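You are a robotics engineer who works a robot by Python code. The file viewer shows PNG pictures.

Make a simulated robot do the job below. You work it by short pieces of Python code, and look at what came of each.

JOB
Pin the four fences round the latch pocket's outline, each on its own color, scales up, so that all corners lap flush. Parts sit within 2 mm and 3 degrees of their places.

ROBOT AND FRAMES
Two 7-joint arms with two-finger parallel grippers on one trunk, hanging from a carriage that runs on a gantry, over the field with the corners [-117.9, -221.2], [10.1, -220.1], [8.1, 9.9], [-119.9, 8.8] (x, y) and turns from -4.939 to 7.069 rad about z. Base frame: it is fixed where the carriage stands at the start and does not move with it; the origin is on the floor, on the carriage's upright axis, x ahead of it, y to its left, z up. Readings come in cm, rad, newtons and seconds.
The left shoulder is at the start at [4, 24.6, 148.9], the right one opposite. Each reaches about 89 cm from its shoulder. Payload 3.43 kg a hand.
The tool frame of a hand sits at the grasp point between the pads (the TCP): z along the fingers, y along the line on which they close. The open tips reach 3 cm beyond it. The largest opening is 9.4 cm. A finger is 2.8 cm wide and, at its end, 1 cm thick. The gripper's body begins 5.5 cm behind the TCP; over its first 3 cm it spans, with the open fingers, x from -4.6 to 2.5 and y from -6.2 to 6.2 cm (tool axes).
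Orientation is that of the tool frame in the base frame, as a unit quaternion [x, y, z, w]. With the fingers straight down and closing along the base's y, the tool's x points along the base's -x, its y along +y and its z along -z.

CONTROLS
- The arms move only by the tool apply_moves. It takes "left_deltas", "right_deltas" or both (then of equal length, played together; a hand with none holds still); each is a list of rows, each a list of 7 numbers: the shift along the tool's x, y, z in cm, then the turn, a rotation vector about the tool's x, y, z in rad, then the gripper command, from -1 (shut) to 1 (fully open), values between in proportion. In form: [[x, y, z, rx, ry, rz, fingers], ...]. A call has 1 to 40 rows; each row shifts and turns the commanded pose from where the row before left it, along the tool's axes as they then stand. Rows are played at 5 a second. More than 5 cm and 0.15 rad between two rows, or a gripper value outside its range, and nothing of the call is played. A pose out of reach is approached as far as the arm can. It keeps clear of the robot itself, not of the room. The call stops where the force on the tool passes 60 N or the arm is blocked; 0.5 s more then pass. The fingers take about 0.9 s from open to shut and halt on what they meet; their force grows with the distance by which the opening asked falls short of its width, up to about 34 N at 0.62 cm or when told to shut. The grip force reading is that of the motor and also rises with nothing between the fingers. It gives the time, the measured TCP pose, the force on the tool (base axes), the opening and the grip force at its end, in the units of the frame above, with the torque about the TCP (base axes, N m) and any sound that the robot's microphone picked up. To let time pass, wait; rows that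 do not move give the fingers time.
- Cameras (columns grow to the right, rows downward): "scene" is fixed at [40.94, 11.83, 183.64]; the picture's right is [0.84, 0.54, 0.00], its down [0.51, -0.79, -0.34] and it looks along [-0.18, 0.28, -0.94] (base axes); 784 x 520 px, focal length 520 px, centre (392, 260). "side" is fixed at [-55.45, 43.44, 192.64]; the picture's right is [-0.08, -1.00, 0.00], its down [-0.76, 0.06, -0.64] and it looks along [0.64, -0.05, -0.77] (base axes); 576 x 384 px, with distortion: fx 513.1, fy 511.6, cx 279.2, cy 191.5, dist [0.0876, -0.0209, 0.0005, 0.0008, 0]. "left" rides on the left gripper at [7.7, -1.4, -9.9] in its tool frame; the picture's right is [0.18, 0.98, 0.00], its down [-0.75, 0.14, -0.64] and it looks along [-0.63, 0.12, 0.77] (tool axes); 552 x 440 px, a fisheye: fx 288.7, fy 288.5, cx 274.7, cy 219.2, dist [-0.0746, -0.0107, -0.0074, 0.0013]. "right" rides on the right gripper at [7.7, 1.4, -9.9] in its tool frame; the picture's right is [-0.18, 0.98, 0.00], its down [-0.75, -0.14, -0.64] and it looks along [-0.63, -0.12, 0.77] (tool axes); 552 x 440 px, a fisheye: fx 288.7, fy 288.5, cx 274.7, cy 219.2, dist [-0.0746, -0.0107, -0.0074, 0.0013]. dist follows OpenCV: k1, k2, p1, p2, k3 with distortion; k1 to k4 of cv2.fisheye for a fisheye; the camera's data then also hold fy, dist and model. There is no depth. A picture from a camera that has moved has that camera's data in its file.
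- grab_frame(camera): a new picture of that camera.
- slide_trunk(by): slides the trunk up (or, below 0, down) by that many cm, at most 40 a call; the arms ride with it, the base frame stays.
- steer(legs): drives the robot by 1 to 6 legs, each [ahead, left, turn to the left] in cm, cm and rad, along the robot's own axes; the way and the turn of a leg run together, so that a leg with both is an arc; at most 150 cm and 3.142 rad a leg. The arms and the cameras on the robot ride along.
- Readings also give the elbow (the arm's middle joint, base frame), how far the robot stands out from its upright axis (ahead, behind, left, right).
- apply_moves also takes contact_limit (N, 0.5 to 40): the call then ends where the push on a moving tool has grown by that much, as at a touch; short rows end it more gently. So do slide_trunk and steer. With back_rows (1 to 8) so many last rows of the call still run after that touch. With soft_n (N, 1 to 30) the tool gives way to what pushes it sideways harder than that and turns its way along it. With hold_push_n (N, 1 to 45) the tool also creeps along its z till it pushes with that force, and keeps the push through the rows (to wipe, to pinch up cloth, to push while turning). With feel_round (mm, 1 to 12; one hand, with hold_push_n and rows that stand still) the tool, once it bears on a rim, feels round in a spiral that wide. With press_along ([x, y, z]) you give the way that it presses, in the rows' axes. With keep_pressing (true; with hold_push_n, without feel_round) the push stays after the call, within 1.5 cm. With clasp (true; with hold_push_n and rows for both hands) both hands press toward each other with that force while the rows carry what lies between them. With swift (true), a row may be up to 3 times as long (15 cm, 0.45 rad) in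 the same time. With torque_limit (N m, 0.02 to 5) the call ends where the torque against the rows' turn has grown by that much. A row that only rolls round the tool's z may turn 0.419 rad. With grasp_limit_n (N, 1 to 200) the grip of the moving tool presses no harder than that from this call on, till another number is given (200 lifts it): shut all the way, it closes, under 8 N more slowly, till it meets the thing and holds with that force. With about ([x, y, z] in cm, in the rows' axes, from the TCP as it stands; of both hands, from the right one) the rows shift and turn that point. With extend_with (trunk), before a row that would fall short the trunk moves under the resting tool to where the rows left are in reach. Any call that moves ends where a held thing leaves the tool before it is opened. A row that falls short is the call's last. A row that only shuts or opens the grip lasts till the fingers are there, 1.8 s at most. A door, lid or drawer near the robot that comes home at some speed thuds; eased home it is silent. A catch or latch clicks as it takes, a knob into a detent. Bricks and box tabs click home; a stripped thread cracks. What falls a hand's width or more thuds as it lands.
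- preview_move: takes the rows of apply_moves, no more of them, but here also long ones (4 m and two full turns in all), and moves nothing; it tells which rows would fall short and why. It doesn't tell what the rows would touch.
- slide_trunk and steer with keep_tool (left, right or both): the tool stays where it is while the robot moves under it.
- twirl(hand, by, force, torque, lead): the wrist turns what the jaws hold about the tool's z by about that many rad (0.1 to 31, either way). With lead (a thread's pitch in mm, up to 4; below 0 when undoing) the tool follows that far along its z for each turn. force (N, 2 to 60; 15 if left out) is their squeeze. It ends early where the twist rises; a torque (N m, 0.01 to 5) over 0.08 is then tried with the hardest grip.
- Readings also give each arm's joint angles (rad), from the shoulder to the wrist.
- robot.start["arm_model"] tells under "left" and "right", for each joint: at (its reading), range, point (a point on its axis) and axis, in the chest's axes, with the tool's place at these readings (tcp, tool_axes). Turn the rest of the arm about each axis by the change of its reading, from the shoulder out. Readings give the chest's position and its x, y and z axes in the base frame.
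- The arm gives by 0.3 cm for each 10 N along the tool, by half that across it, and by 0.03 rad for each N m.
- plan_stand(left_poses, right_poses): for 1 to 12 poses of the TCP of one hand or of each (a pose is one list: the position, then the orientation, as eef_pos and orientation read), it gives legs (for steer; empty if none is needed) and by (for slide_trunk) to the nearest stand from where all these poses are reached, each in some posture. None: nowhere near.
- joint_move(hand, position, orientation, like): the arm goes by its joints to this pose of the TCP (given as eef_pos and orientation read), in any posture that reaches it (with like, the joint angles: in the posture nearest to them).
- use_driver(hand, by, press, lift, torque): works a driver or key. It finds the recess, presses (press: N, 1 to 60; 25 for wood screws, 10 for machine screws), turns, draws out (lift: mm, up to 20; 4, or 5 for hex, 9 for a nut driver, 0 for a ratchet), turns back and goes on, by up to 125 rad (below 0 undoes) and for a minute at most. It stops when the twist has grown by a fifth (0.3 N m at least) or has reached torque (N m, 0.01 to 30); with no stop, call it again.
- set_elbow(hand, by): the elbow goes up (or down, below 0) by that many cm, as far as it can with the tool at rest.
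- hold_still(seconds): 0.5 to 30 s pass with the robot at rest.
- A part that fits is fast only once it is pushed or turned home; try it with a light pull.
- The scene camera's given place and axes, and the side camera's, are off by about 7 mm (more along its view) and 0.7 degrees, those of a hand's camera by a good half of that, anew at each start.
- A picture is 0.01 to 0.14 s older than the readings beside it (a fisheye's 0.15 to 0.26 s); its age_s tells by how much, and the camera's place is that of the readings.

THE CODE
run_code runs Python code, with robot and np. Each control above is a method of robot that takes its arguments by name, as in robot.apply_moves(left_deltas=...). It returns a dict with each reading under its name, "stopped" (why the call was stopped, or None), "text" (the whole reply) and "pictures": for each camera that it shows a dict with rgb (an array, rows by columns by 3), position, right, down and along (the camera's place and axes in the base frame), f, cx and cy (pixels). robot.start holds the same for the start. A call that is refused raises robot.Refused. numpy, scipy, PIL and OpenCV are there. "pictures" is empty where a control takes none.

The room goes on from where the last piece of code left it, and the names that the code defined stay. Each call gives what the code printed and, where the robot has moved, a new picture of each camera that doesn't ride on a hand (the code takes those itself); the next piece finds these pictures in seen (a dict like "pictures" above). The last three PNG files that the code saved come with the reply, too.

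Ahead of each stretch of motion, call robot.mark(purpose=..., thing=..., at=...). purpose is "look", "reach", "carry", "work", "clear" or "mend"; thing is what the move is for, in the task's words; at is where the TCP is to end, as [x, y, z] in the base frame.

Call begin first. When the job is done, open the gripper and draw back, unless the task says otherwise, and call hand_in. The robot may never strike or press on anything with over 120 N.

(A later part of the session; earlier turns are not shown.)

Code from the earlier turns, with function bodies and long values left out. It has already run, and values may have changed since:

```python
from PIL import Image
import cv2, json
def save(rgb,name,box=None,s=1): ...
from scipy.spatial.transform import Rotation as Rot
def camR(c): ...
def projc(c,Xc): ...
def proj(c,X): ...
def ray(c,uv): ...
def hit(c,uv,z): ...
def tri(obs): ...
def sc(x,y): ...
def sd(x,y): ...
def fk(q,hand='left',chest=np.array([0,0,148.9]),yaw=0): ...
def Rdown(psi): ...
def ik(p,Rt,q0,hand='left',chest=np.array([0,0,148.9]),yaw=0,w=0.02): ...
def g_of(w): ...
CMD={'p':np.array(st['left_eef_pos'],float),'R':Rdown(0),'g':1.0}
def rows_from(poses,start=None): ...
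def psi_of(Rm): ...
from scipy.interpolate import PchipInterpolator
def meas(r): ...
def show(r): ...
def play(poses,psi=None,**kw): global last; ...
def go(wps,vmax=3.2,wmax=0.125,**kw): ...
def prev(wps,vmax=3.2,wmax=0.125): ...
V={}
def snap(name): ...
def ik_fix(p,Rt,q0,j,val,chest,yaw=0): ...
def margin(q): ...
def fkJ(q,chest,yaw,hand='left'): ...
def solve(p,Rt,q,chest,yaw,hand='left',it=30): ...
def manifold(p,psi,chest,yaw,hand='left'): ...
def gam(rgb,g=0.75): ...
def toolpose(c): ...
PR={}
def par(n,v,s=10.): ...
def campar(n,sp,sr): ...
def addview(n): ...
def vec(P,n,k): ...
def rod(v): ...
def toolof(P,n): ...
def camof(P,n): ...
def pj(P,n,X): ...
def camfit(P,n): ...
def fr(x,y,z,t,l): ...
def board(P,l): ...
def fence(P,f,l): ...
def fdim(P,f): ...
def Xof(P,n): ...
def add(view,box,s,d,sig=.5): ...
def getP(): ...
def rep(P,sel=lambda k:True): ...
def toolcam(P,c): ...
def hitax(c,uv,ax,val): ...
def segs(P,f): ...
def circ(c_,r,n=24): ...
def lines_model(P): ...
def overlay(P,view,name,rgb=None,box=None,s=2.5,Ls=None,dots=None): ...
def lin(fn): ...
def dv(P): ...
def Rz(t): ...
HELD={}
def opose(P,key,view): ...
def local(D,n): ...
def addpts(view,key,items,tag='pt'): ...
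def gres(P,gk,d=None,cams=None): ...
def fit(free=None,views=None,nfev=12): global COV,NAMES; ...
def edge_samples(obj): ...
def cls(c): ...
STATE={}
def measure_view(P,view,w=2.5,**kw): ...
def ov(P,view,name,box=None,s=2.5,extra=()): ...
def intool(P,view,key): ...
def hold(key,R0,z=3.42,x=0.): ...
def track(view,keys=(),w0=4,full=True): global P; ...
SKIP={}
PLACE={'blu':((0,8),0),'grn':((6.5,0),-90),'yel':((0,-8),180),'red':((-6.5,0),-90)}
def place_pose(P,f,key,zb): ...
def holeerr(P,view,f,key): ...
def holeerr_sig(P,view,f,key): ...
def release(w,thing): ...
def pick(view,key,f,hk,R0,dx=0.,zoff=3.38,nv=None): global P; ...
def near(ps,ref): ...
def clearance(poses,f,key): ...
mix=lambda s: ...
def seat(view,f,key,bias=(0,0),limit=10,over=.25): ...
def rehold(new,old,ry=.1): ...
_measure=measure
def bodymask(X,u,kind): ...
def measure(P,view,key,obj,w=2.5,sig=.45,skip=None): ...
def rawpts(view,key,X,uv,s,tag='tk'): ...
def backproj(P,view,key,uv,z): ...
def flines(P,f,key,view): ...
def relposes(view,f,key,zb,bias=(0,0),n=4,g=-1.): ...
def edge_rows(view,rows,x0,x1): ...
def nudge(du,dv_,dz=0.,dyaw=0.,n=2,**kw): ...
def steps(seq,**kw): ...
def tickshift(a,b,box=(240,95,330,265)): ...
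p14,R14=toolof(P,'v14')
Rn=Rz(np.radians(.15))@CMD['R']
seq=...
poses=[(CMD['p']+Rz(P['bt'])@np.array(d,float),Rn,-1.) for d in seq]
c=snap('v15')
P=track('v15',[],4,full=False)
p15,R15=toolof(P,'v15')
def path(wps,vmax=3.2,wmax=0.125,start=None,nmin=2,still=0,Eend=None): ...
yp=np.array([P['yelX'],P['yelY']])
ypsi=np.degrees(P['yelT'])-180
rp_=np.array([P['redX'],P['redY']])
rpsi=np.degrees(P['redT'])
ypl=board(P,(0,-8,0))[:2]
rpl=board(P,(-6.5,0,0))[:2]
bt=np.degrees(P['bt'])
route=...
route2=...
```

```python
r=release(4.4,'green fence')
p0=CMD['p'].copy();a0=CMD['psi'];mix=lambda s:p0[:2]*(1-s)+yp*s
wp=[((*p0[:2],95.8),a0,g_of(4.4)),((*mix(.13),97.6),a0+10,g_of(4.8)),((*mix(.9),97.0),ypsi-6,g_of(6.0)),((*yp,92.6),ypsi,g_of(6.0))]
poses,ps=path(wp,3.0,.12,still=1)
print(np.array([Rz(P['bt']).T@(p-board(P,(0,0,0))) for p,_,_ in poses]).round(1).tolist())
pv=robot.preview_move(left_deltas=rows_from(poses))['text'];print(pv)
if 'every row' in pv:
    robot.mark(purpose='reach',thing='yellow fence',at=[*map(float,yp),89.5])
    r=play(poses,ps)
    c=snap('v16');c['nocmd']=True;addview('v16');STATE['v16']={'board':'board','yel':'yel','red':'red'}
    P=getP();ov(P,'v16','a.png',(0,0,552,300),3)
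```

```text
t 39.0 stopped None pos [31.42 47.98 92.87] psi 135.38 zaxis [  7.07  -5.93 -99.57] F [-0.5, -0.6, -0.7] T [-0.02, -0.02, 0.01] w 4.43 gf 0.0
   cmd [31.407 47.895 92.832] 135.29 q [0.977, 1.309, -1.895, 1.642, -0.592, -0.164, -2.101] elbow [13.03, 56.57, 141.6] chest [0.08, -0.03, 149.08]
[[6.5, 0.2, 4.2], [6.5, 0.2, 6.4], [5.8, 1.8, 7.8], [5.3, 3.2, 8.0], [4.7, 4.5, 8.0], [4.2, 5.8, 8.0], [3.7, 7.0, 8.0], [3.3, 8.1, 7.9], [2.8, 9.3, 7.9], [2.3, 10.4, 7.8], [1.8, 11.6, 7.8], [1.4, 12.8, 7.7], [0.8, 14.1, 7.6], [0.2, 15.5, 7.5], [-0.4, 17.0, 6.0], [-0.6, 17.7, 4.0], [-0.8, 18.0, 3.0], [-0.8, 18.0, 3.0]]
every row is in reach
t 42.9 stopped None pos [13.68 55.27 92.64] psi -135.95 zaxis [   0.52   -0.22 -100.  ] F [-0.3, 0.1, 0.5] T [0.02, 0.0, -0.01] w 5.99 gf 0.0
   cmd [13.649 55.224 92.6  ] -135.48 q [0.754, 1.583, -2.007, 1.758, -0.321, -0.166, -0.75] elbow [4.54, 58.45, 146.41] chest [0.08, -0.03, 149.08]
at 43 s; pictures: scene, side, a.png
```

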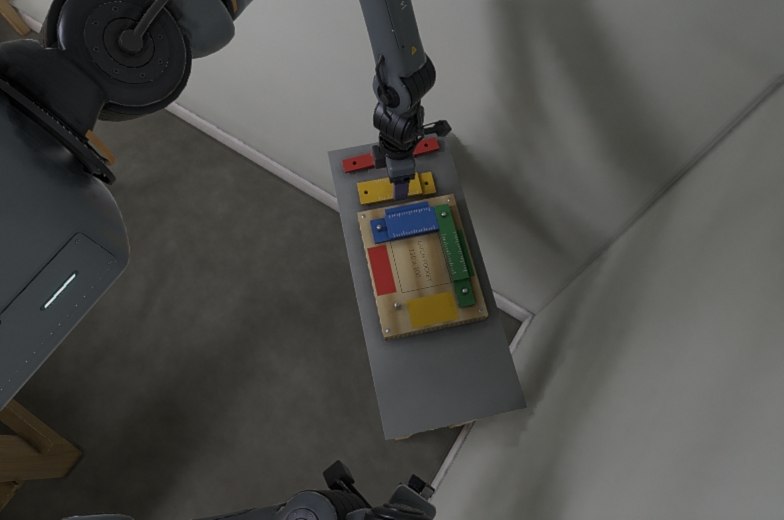

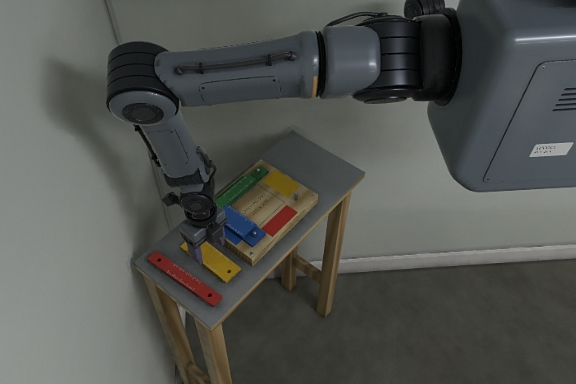

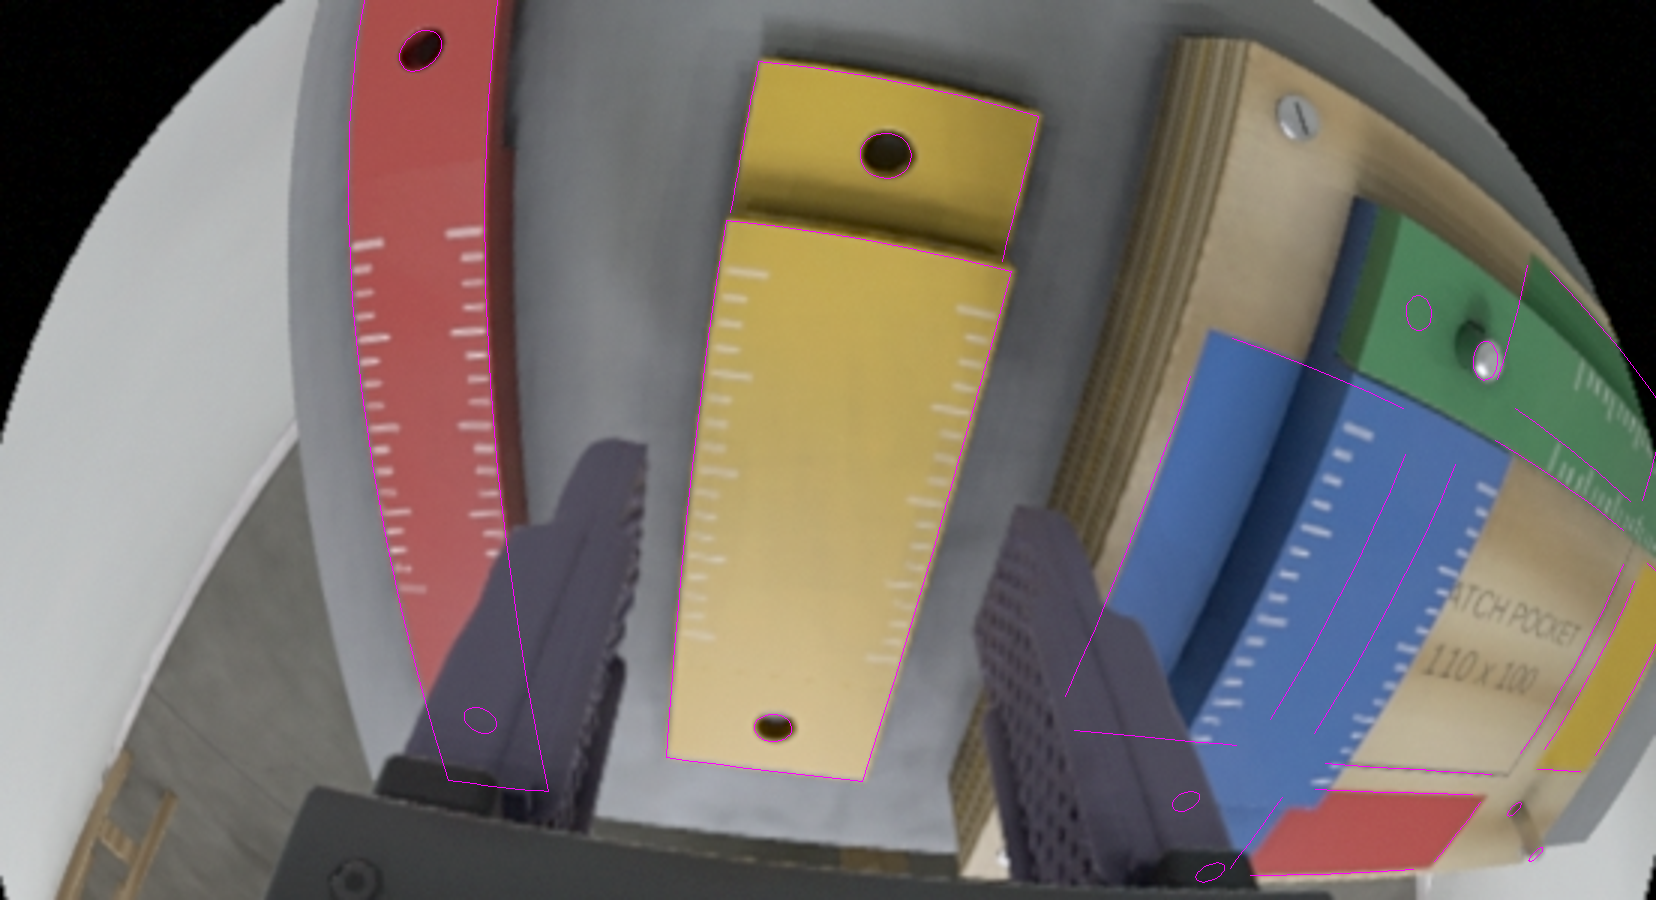

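```python
_cls=cls
def measure(P,view,key,obj,w=2.5,sig=.45,skip=None):
    global cls
    sk=(lambda X,u,k: bodymask(X,u,k) or bool(skip and skip(X,u,k))) if view in V else skip
    if obj=='yel': cls=lambda c:(lambda k:'yel' if k=='wood' else k)(_cls(c))
    if obj=='red': cls=lambda c:'red' if (c[0]>1.3*c[1] and c[0]>1.25*c[2] and c[1]<1.15*c[2]) else _cls(c)
    try: return _measure(P,view,key,obj,w,sig,sk)
    finally: cls=_cls
def hold(key,R0,z=3.42,x=0.):
    HELD[key]=np.array(R0,float)
    par(key+'_px',x,1);par(key+'_py',0,.03);par(key+'_pz',z,.5);par(key+'_rx',0,.004);par(key+'_ry',0,.006);par(key+'_rz',0,.003)
def hid_by_placed(X,u,k):  # board marks under or behind the placed fences
    return (X[1]>5 and X[1]<11.3) or X[0]>4.6
SKIP[('v16','board')]=hid_by_placed
P=track('v16',[],3);print(intool(P,'v16','yel'));rep(P,lambda k:k[:3] in('yel','red','mou') or k in('tz','bz'))
SKIP[('v17','board')]=hid_by_placed
r=pick('v16','yel','yel','yelH',np.diag([1,-1,-1]),zoff=3.33,nv='v17')
```

```text
rms 0.44 173
rms 0.44 172
v16 {'board': 61, 'yel': 77, 'red': 33}
rms 0.61 3821
(array([-0.001,  0.042,  6.524]), np.float64(-0.4616674826955707))
bz 89.649±0.13; tz 86.090±0.13; yelX 13.682±0.03; yelY 55.230±0.03; yelT 44.54±0.08°; redX 8.333±0.04; redY 61.149±0.04; redT 49.15±0.10°; mount_px 0.014±0.02; mount_rx -0.04±0.04°; mount_py -0.018±0.02; mount_ry -0.17±0.05°; mount_pz 0.279±0.13; mount_rz -0.28±0.05°
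t 45.0 stopped None pos [13.68 55.13 89.32] psi -135.33 zaxis [   0.34   -0.29 -100.  ] F [-0.1, 0.5, -0.5] T [0.01, 0.03, 0.0] w 5.99 gf 0.0
   cmd [13.677 55.193 89.406] -135.02 q [0.705, 1.48, -2.028, 1.658, -0.25, -0.15, -0.712] elbow [6.75, 57.89, 143.63] chest [0.08, -0.03, 149.08]
t 46.2 stopped None pos [13.72 55.21 89.44] psi -134.97 zaxis [   0.15   -0.37 -100.  ] F [-1.0, 0.0, 1.0] T [-0.05, 0.01, 0.03] w 4.93 gf 34.0
   cmd [13.677 55.193 89.406] -135.02 q [0.705, 1.48, -2.026, 1.658, -0.253, -0.152, -0.705] elbow [6.88, 57.87, 143.57] chest [0.08, -0.03, 149.08]
rms 0.59 147
rms 0.64 150
v17 {'board': 39, 'yelH': 64, 'red': 34}
rms 0.61 3970
yelH_px -0.037±0.02; yelH_py 0.005±0.01; yelH_pz 3.247±0.12; yelH_rx 0.04±0.22°; yelH_ry 0.31±0.18°; yelH_rz 0.06±0.08°
at 46 s; pictures: scene, side, a.png
```

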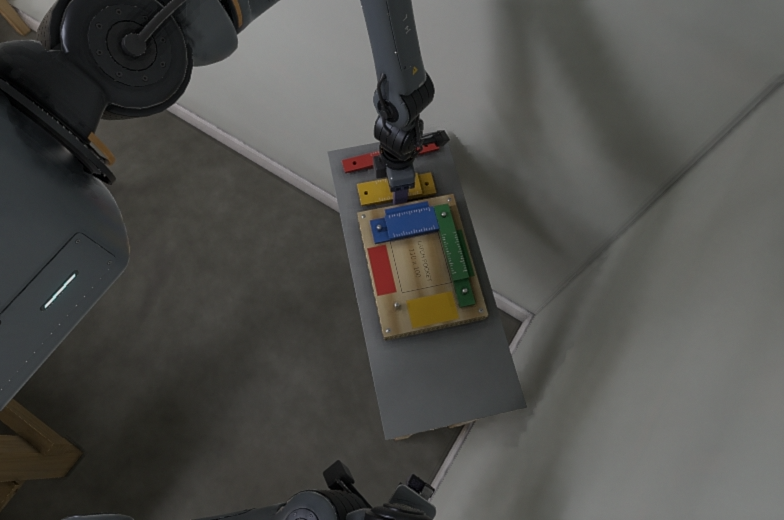

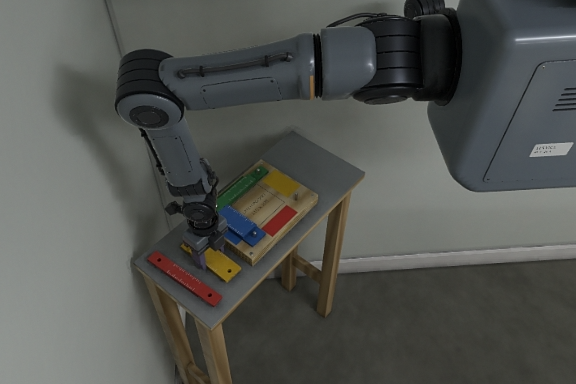

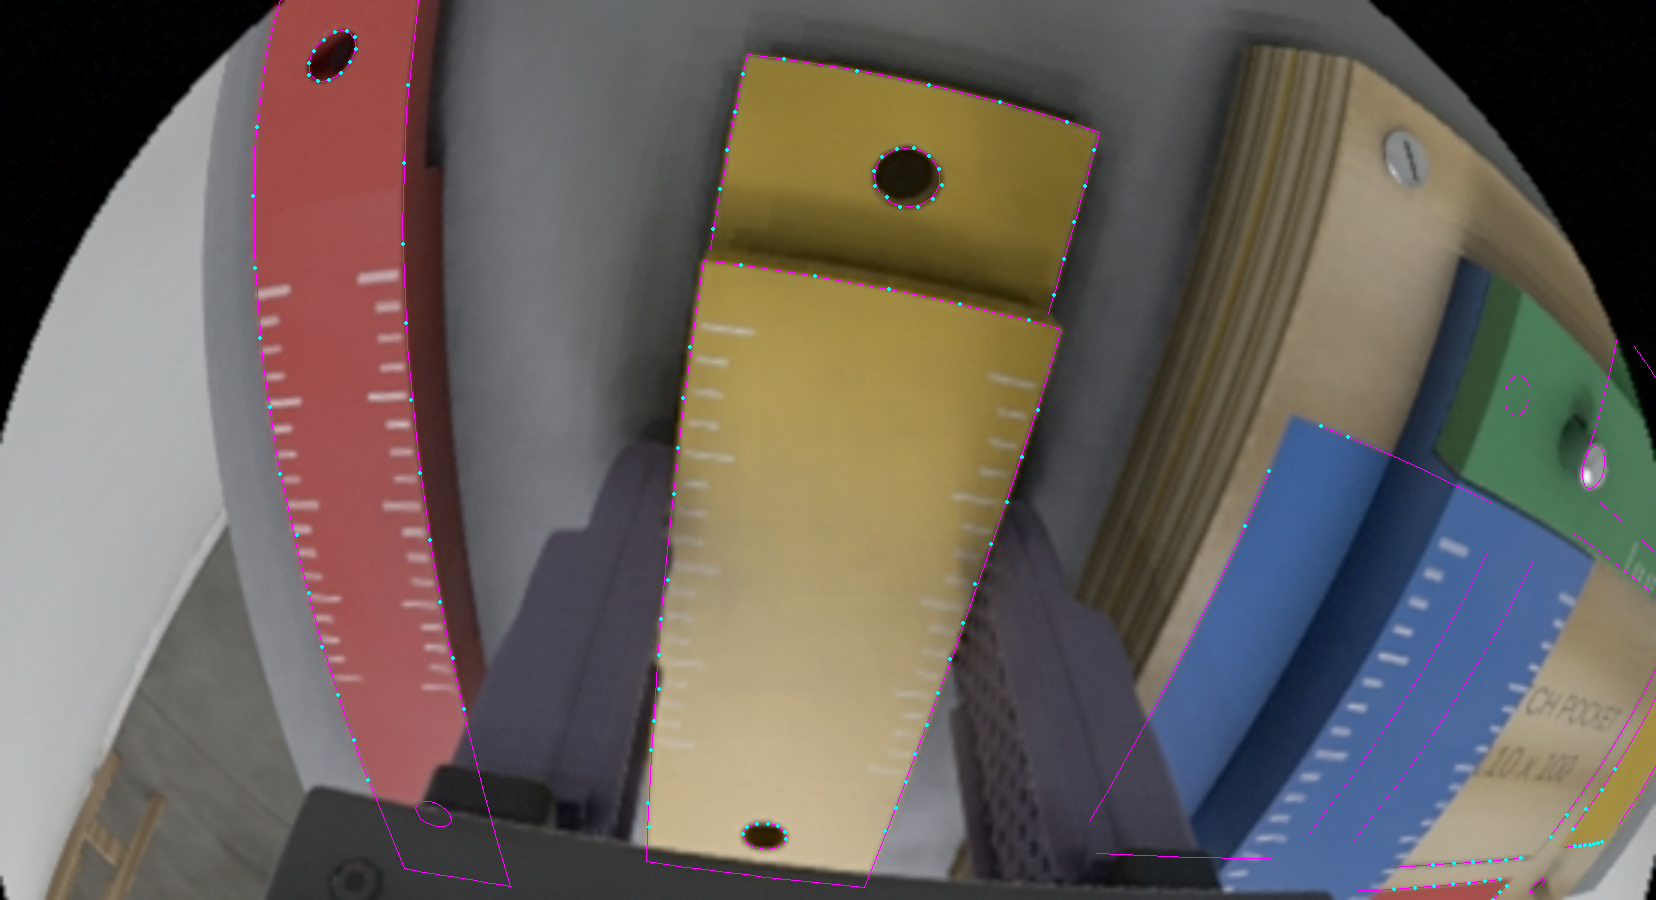

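```python
pp,Rt=place_pose(P,'yel','yelH',2.85);ps=near(psi_of(Rt),45);p0=CMD['p'].copy();a0=CMD['psi']
mix=lambda s:p0[:2]*(1-s)+pp[:2]*s
wp=[((*p0[:2],93.4),a0,-1),((*mix(.07),97.2),a0+12,-1),((*mix(.97),97.2),ps-5,-1),(pp,ps,-1)]
poses,ps=path(wp,2.6,.125,still=2);clearance(poses,'yel','yelH')
pv=robot.preview_move(left_deltas=rows_from(poses))['text'];print(len(poses),pv,pp,ps)
if 'every row' in pv:
    robot.mark(purpose='carry',thing='yellow fence',at=[*map(float,place_pose(P,'yel','yelH',0)[0])])
    r=play(poses,ps)
    c=snap('v18');c['nocmd']=True;addview('v18');STATE['v18']={'board':'board','yel':'yelH'}
    SKIP[('v18','board')]=hid_by_placed
    P=getP();ov(P,'v18','a.png',(0,0,552,300),3)
```

```text
max x,y [40.068 63.615] over board [None, None, None, 3.8, 4.3, 4.3, 4.3, 4.3, 4.3, 4.3, 4.3, 4.3, 4.3, 4.3, 4.3, 4.3, 4.3, 4.3, 4.3, 4.3, 4.3, 4.3, 4.3, 4.3, 4.3, 4.3, 4.3, 4.3, 3.7, 2.8, 2.8, 2.8]
32 every row is in reach [32.666 37.49  95.738] 45.47044349974382
t 52.7 stopped None pos [32.69 37.45 95.66] psi 45.39 zaxis [   0.    0. -100.] F [0.0, -0.4, 0.1] T [0.04, 0.0, 0.01] w 4.93 gf 34.3
   cmd [32.666 37.49  95.738] 45.47 q [0.977, 1.164, -1.745, 1.819, -0.902, -0.384, 2.904] elbow [16.99, 54.55, 139.28] chest [0.08, -0.03, 149.05]
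at 53 s; pictures: scene, side, a.png
```

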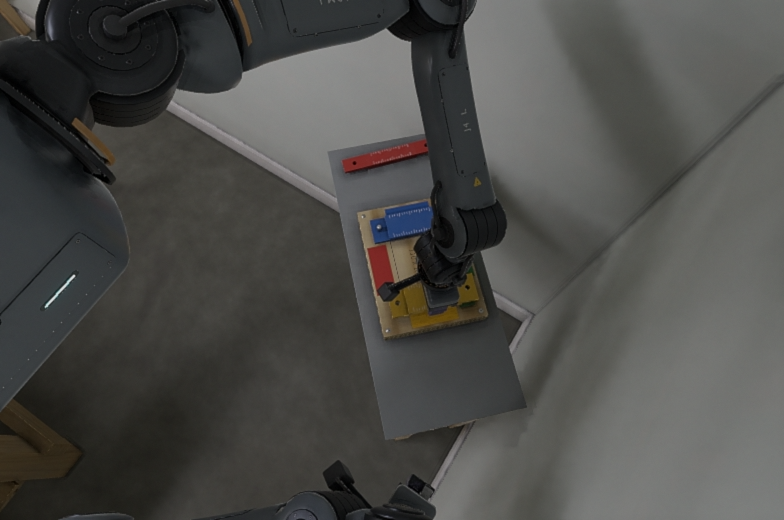

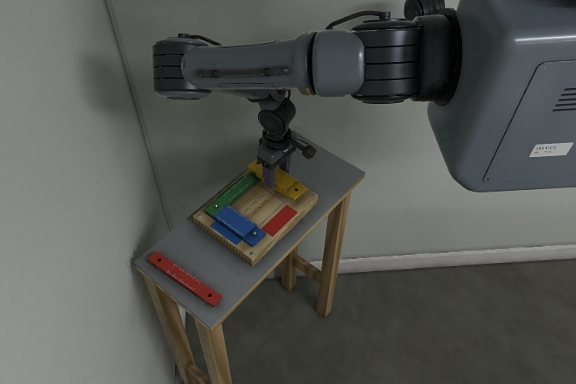

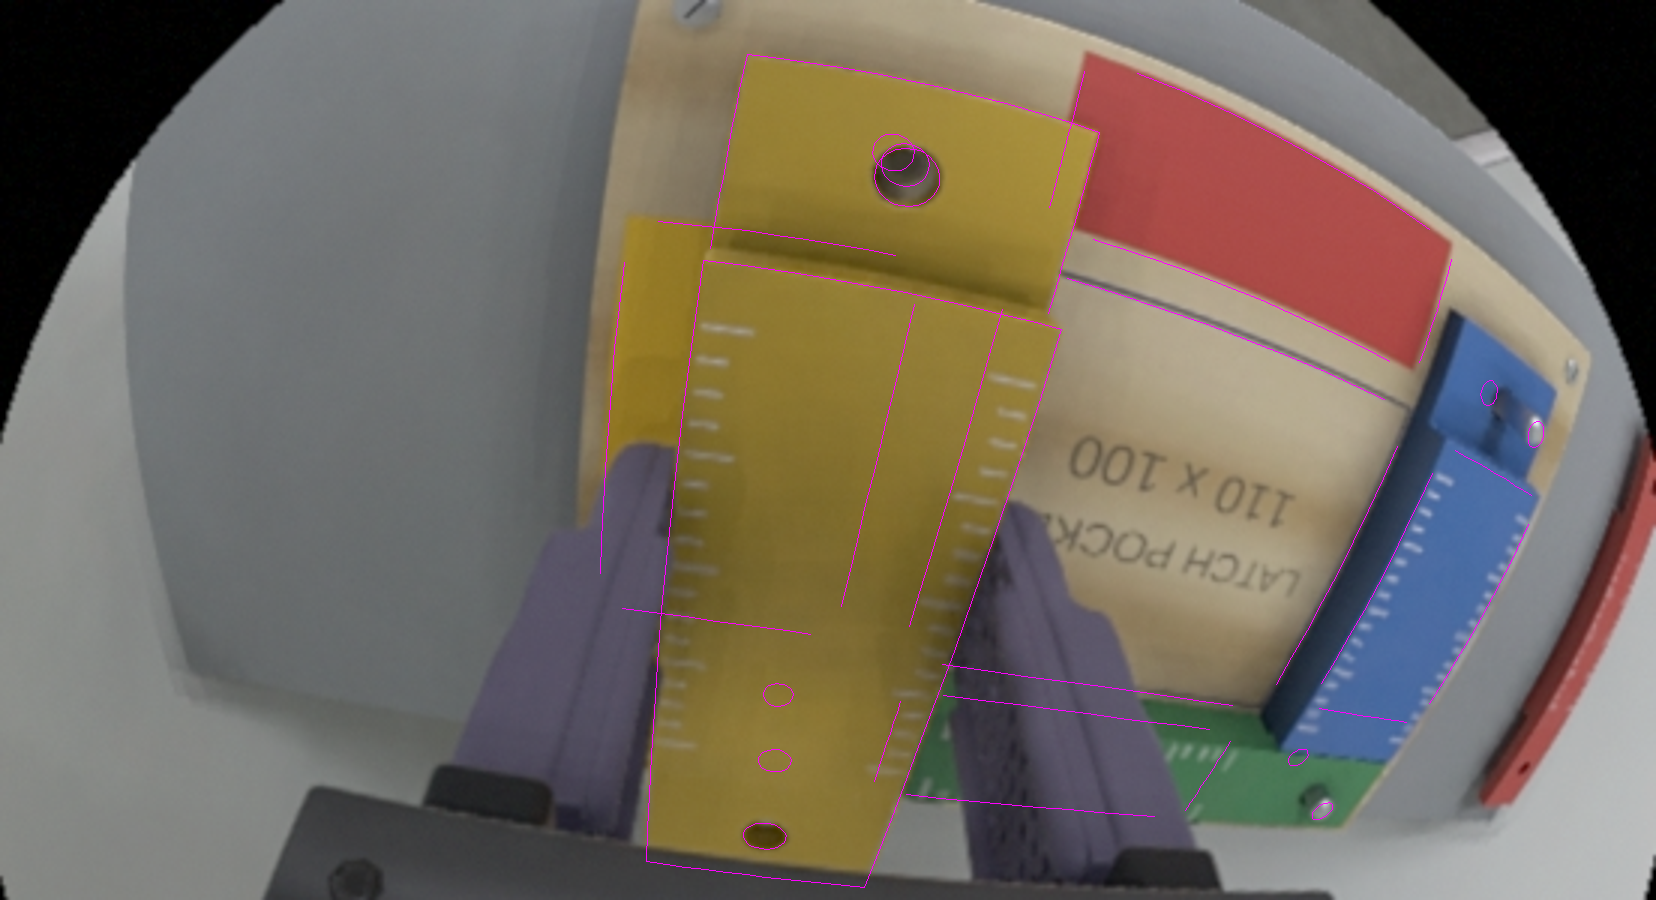

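```python
for k in [k for k in PR if k.startswith('bluP')]: del PR[k]
ONB={}
_opose=opose
def opose(P,key,view):
    if key in ONB:
        (u,v),a=PLACE[ONB[key]];return Rz(P['bt']+np.radians(a)+P[key+'T']),board(P,(u+P[key+'U'],v+P[key+'V'],0))
    return _opose(P,key,view)
def placed(key,f,u=0,v=0):
    ONB[key]=f;par(key+'U',u,.1);par(key+'V',v,.1);par(key+'T',0,.01)
placed('bluP','blu',.04,-.07);placed('grnP','grn',.06,-.04)
for v in('v11',): STATE[v].pop('blu',None)
STATE['v18'].update(blu='bluP',grn='grnP')
SKIP[('v18','blu')]=lambda X,u,k: k=='hole' or X[0]>4.9
SKIP[('v18','grn')]=lambda X,u,k: k=='hole' or u[0]<400
SKIP[('v18','yel')]=lambda X,u,k: k=='hole'
P=track('v18',['bluP','grnP'],3)
rep(P,lambda k:k[:4] in('yelH','bluP','grnP','v18_'))
print(holeerr(P,'v18','yel','yelH'));print(holeerr_sig(P,'v18','yel','yelH'))
print(tickshift('v17','v18'))
ov(P,'v18','a.png',(180,0,552,300),4)
a=ov(P,'v18',None,(284,40,320,76),22);b_=Image.fromarray(gam(V['v18']['rgb'],.55)).crop((284,40,320,76)).resize((792,792),Image.BICUBIC)
Image.fromarray(np.hstack([a,b_])).save('b.png')
```

```text
rms 0.66 130
rms 0.63 131
v18 {'board': 49, 'yelH': 19, 'bluP': 41, 'grnP': 17}
rms 0.61 4102
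yelH_px -0.043±0.02; yelH_py 0.008±0.01; yelH_pz 3.257±0.12; yelH_rx 0.05±0.22°; yelH_ry 0.27±0.17°; yelH_rz 0.07±0.08°; v18_px 0.005±0.03; v18_rx 0.04±0.08°; v18_py 0.075±0.03; v18_ry 0.06±0.08°; v18_pz 0.032±0.03; v18_rz -0.02±0.06°; bluPU 0.043±0.03; bluPV -0.080±0.03; bluPT 0.20±0.26°; grnPU 0.089±0.05; grnPV -0.118±0.06; grnPT 0.23±0.45°
[[ 0.125 -0.077  2.825]
 [ 0.125 -0.036  2.875]]
[[0.015 0.02  0.035]
 [0.015 0.016 0.04 ]]
[None, None, ([-4.31, -15.42], 0.94)]
at 53 s; pictures: a.png, b.png
```

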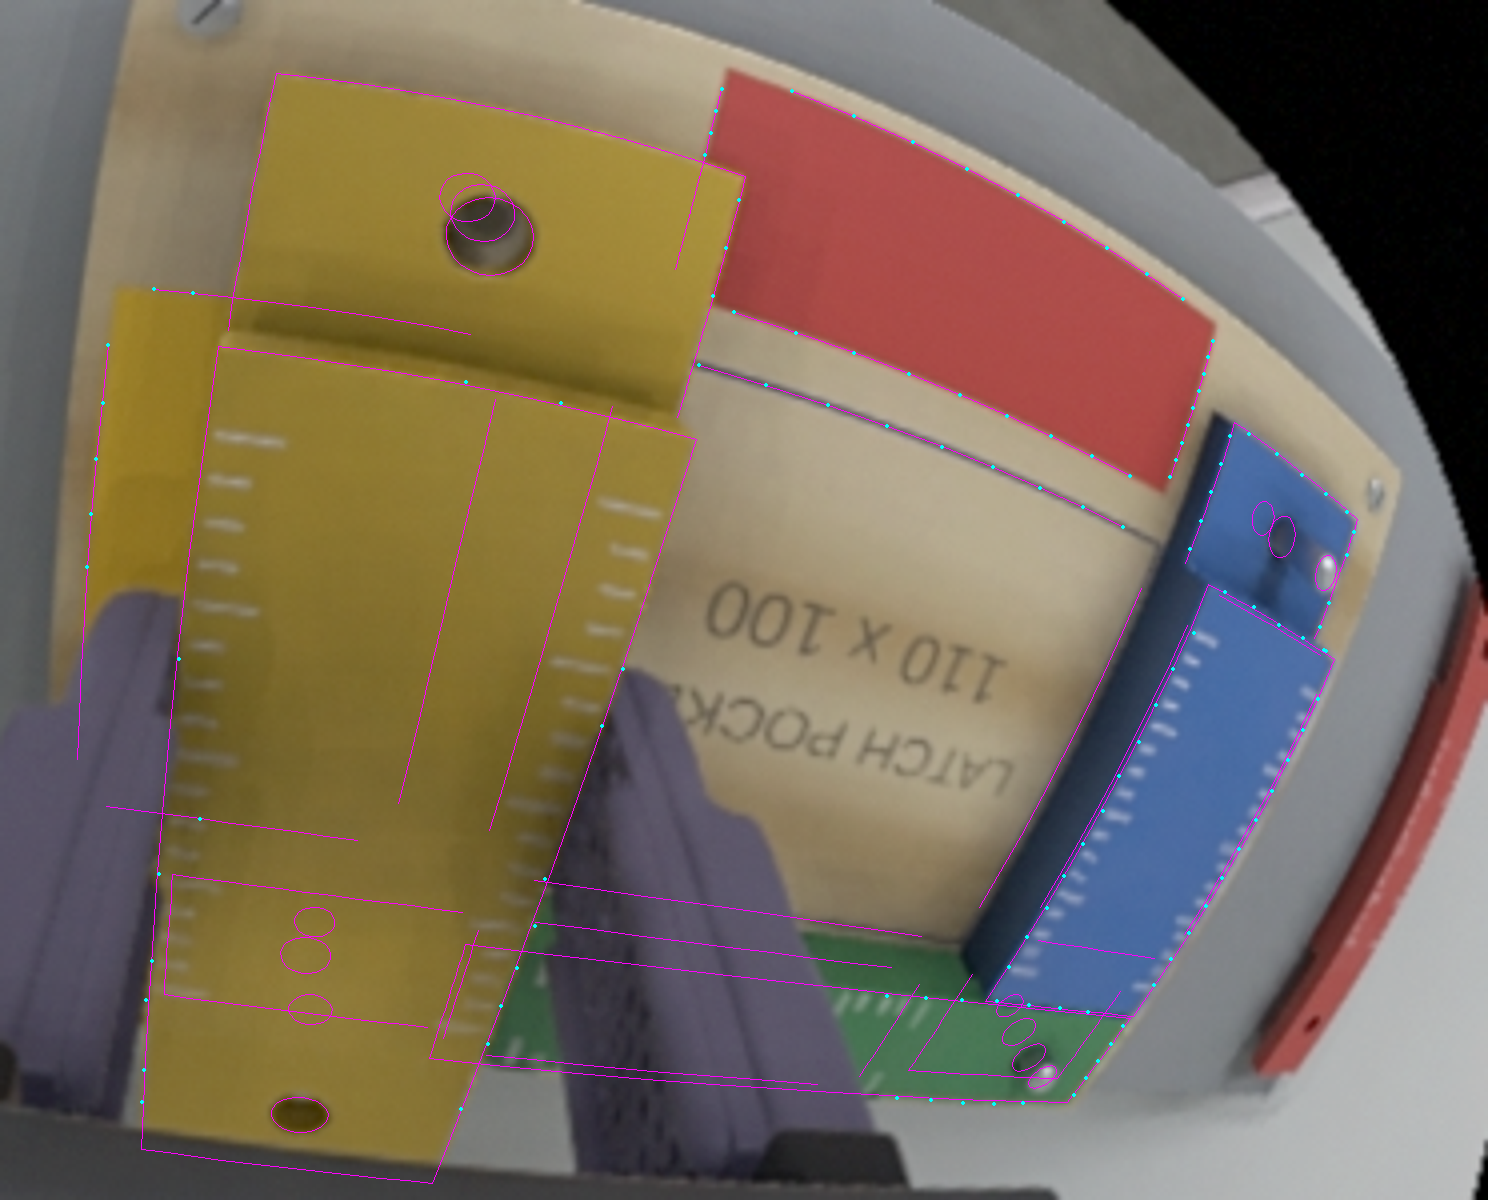

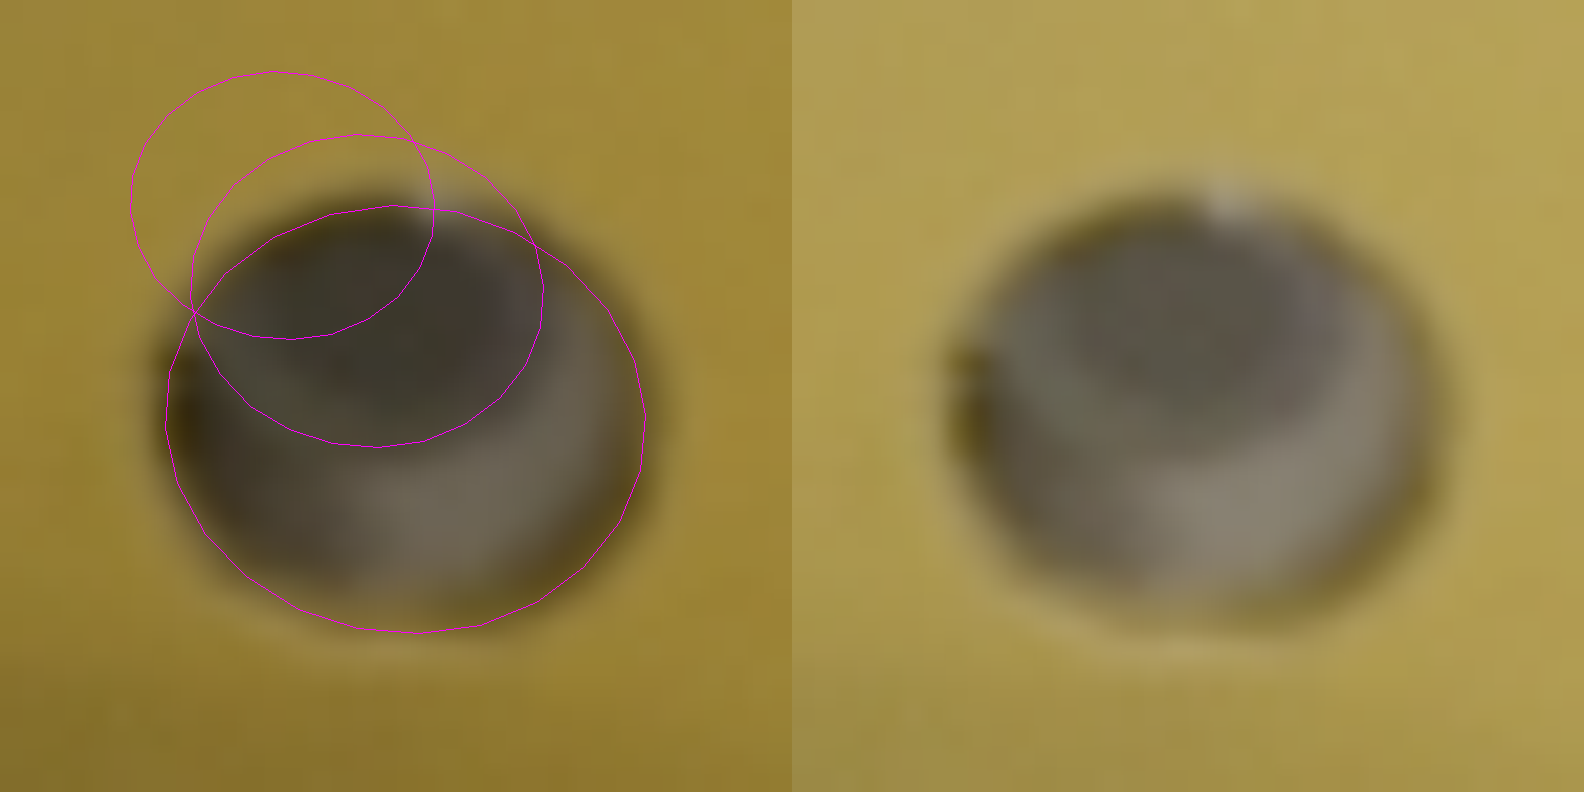

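```python
def steps(seq,dyaw=0.,**kw):
    Rn=Rz(np.radians(dyaw))@CMD['R']
    poses=[(CMD['p']+Rz(P['bt'])@np.array(d,float),Rn,CMD['g']) for d in seq]
    return play(poses,CMD['psi']+dyaw,**kw)
def check(nv,f,key,like,box=(284,40,320,76)):
    global P
    c=snap(nv);c['nocmd']=True;addview(nv);STATE[nv]=dict(STATE[like])
    for (v,o),s in list(SKIP.items()):
        if v==like: SKIP[(nv,o)]=s
    P=track(nv,[],4,full=False);print(holeerr(P,nv,f,key))
    ov(P,nv,'a.png',(130,0,552,300),3.6)
    a=ov(P,nv,None,box,16);b_=Image.fromarray(gam(V[nv]['rgb'],.55)).crop(box).resize(a.size,Image.BICUBIC)
    Image.fromarray(np.hstack([a,b_])).save('b.png')
SKIP[('v18','board')]=lambda X,u,k: hid_by_placed(X,u,k) or (X[0]>0 and X[1]<-6.5 and X[1]>-12.2)
r=steps([(-.10,.03,z) for z in(-.03,-.12,-.3,-.55,-.8,-.97,-.97,-.97)],.18,contact_limit=3)
check('v19','yel','yelH','v18')
```

```text
t 54.5 stopped None pos [32.65 37.5  94.76] psi 45.80 zaxis [  -0.08    0.18 -100.  ] F [-0.5, -0.1, -0.9] T [-0.04, -0.04, 0.01] w 4.93 gf 34.1
   cmd [32.574 37.44  94.768] 45.65 q [0.983, 1.148, -1.782, 1.796, -0.867, -0.38, 2.904] elbow [17.64, 54.18, 139.41] chest [0.08, -0.03, 149.09]
rms 1.21 127
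rms 0.64 135
v19 {'board': 50, 'yelH': 28, 'bluP': 40, 'grnP': 17}
rms 0.62 141
[[0.048 0.064 1.864]
 [0.048 0.007 1.908]]
at 55 s; pictures: scene, side, a.png, b.png
```

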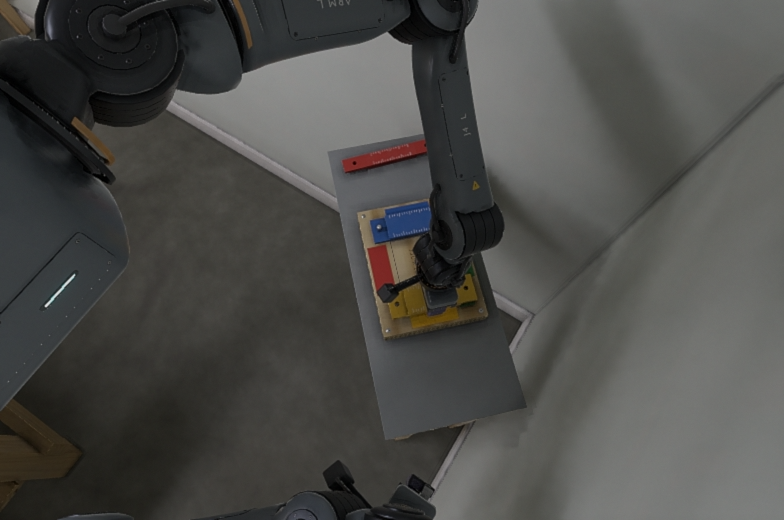

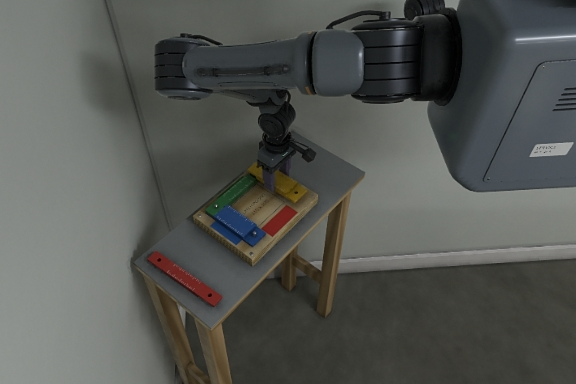

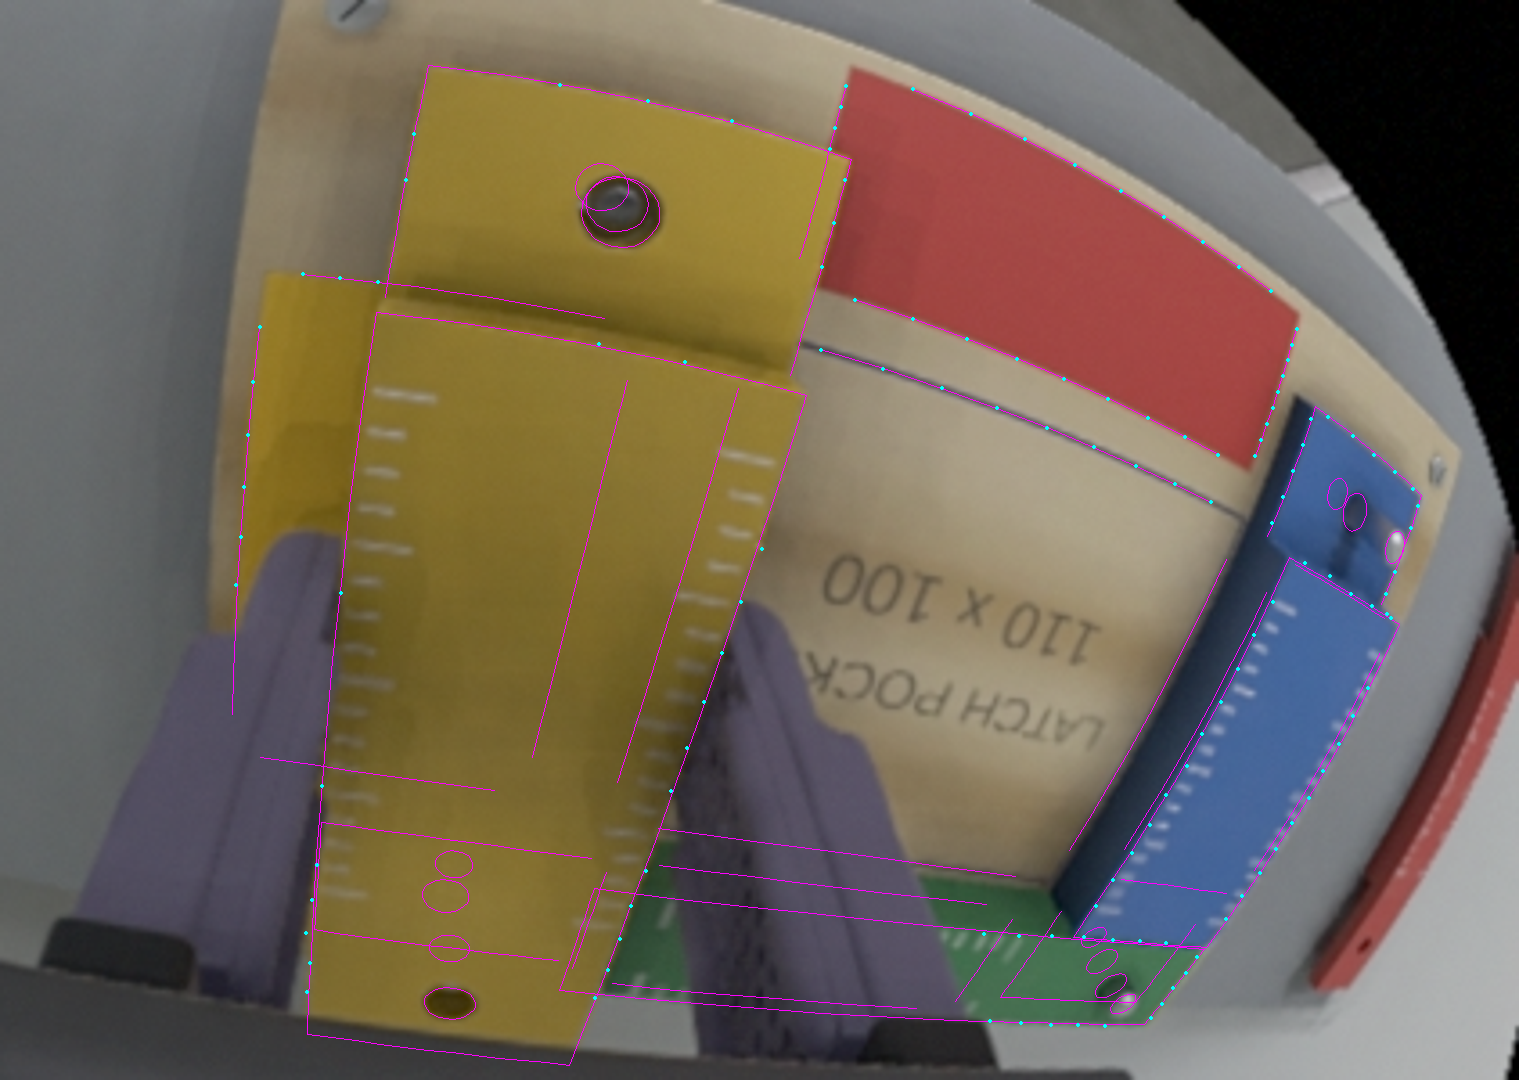

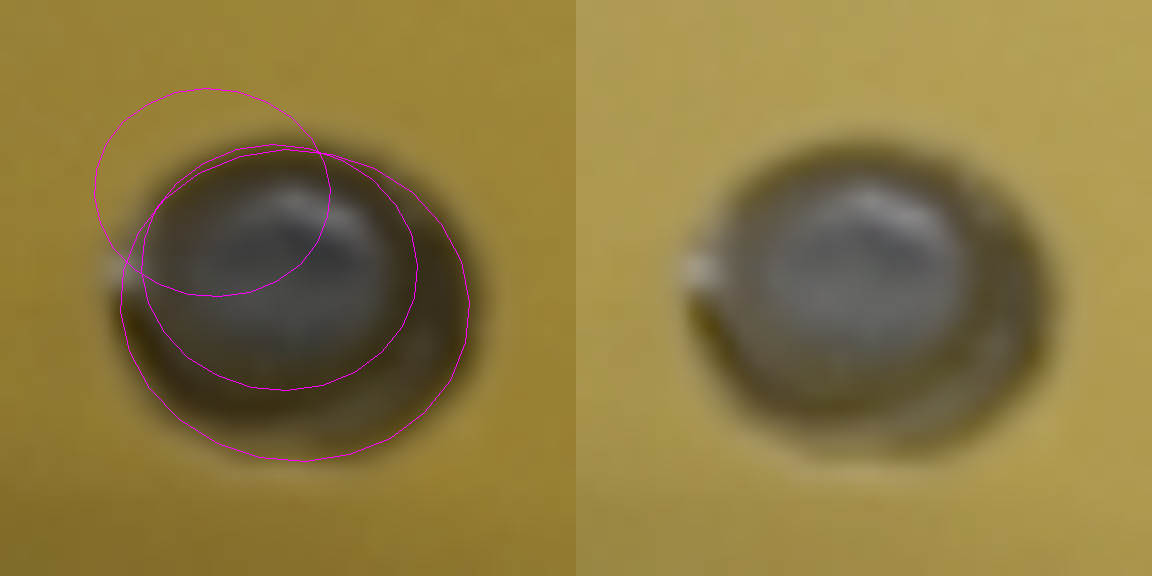

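```python
seq=[(-.03,-.06,-.02),(-.03,-.06,-.1),(-.03,-.06,-.3),(-.03,-.06,-.5),(-.03,-.09,-.7),(-.03,-.11,-.9),(-.03,-.11,-1.1),(-.03,-.11,-1.4),(-.03,-.11,-1.7),(-.03,-.11,-1.95),(-.03,-.11,-2.1)]
z0=CMD['p'][2]
r=steps(seq,-.15,contact_limit=2.5)
check('v20','yel','yelH','v18')
save(gam(robot.grab_frame(camera='side')['pictures']['side']['rgb']),'c.png',(190,150,330,270),8)
```

```text
t 56.9 stopped stopped in row 9 (left hand): the force on the tool changed by as much as was asked; the commanded pose now lies on the row's line, as far along as the tool got pos [32.62 37.47 93.48] psi 45.65 zaxis [  -0.08    0.18 -100.  ] F [0.1, 0.3, -0.7] T [0.01, 0.02, -0.08] w 4.93 gf 34.0
   cmd [32.632 37.341 92.668] 45.50 q [0.958, 1.126, -1.782, 1.761, -0.843, -0.382, 2.889] elbow [17.76, 54.04, 138.42] chest [0.07, -0.03, 149.09]
rms 1.03 132
rms 0.60 139
v20 {'board': 51, 'yelH': 37, 'bluP': 41, 'grnP': 12}
rms 0.61 147
[[-0.027 -0.022  0.644]
 [-0.027 -0.051  0.696]]
at 57 s; pictures: scene, side, a.png, b.png, c.png
```

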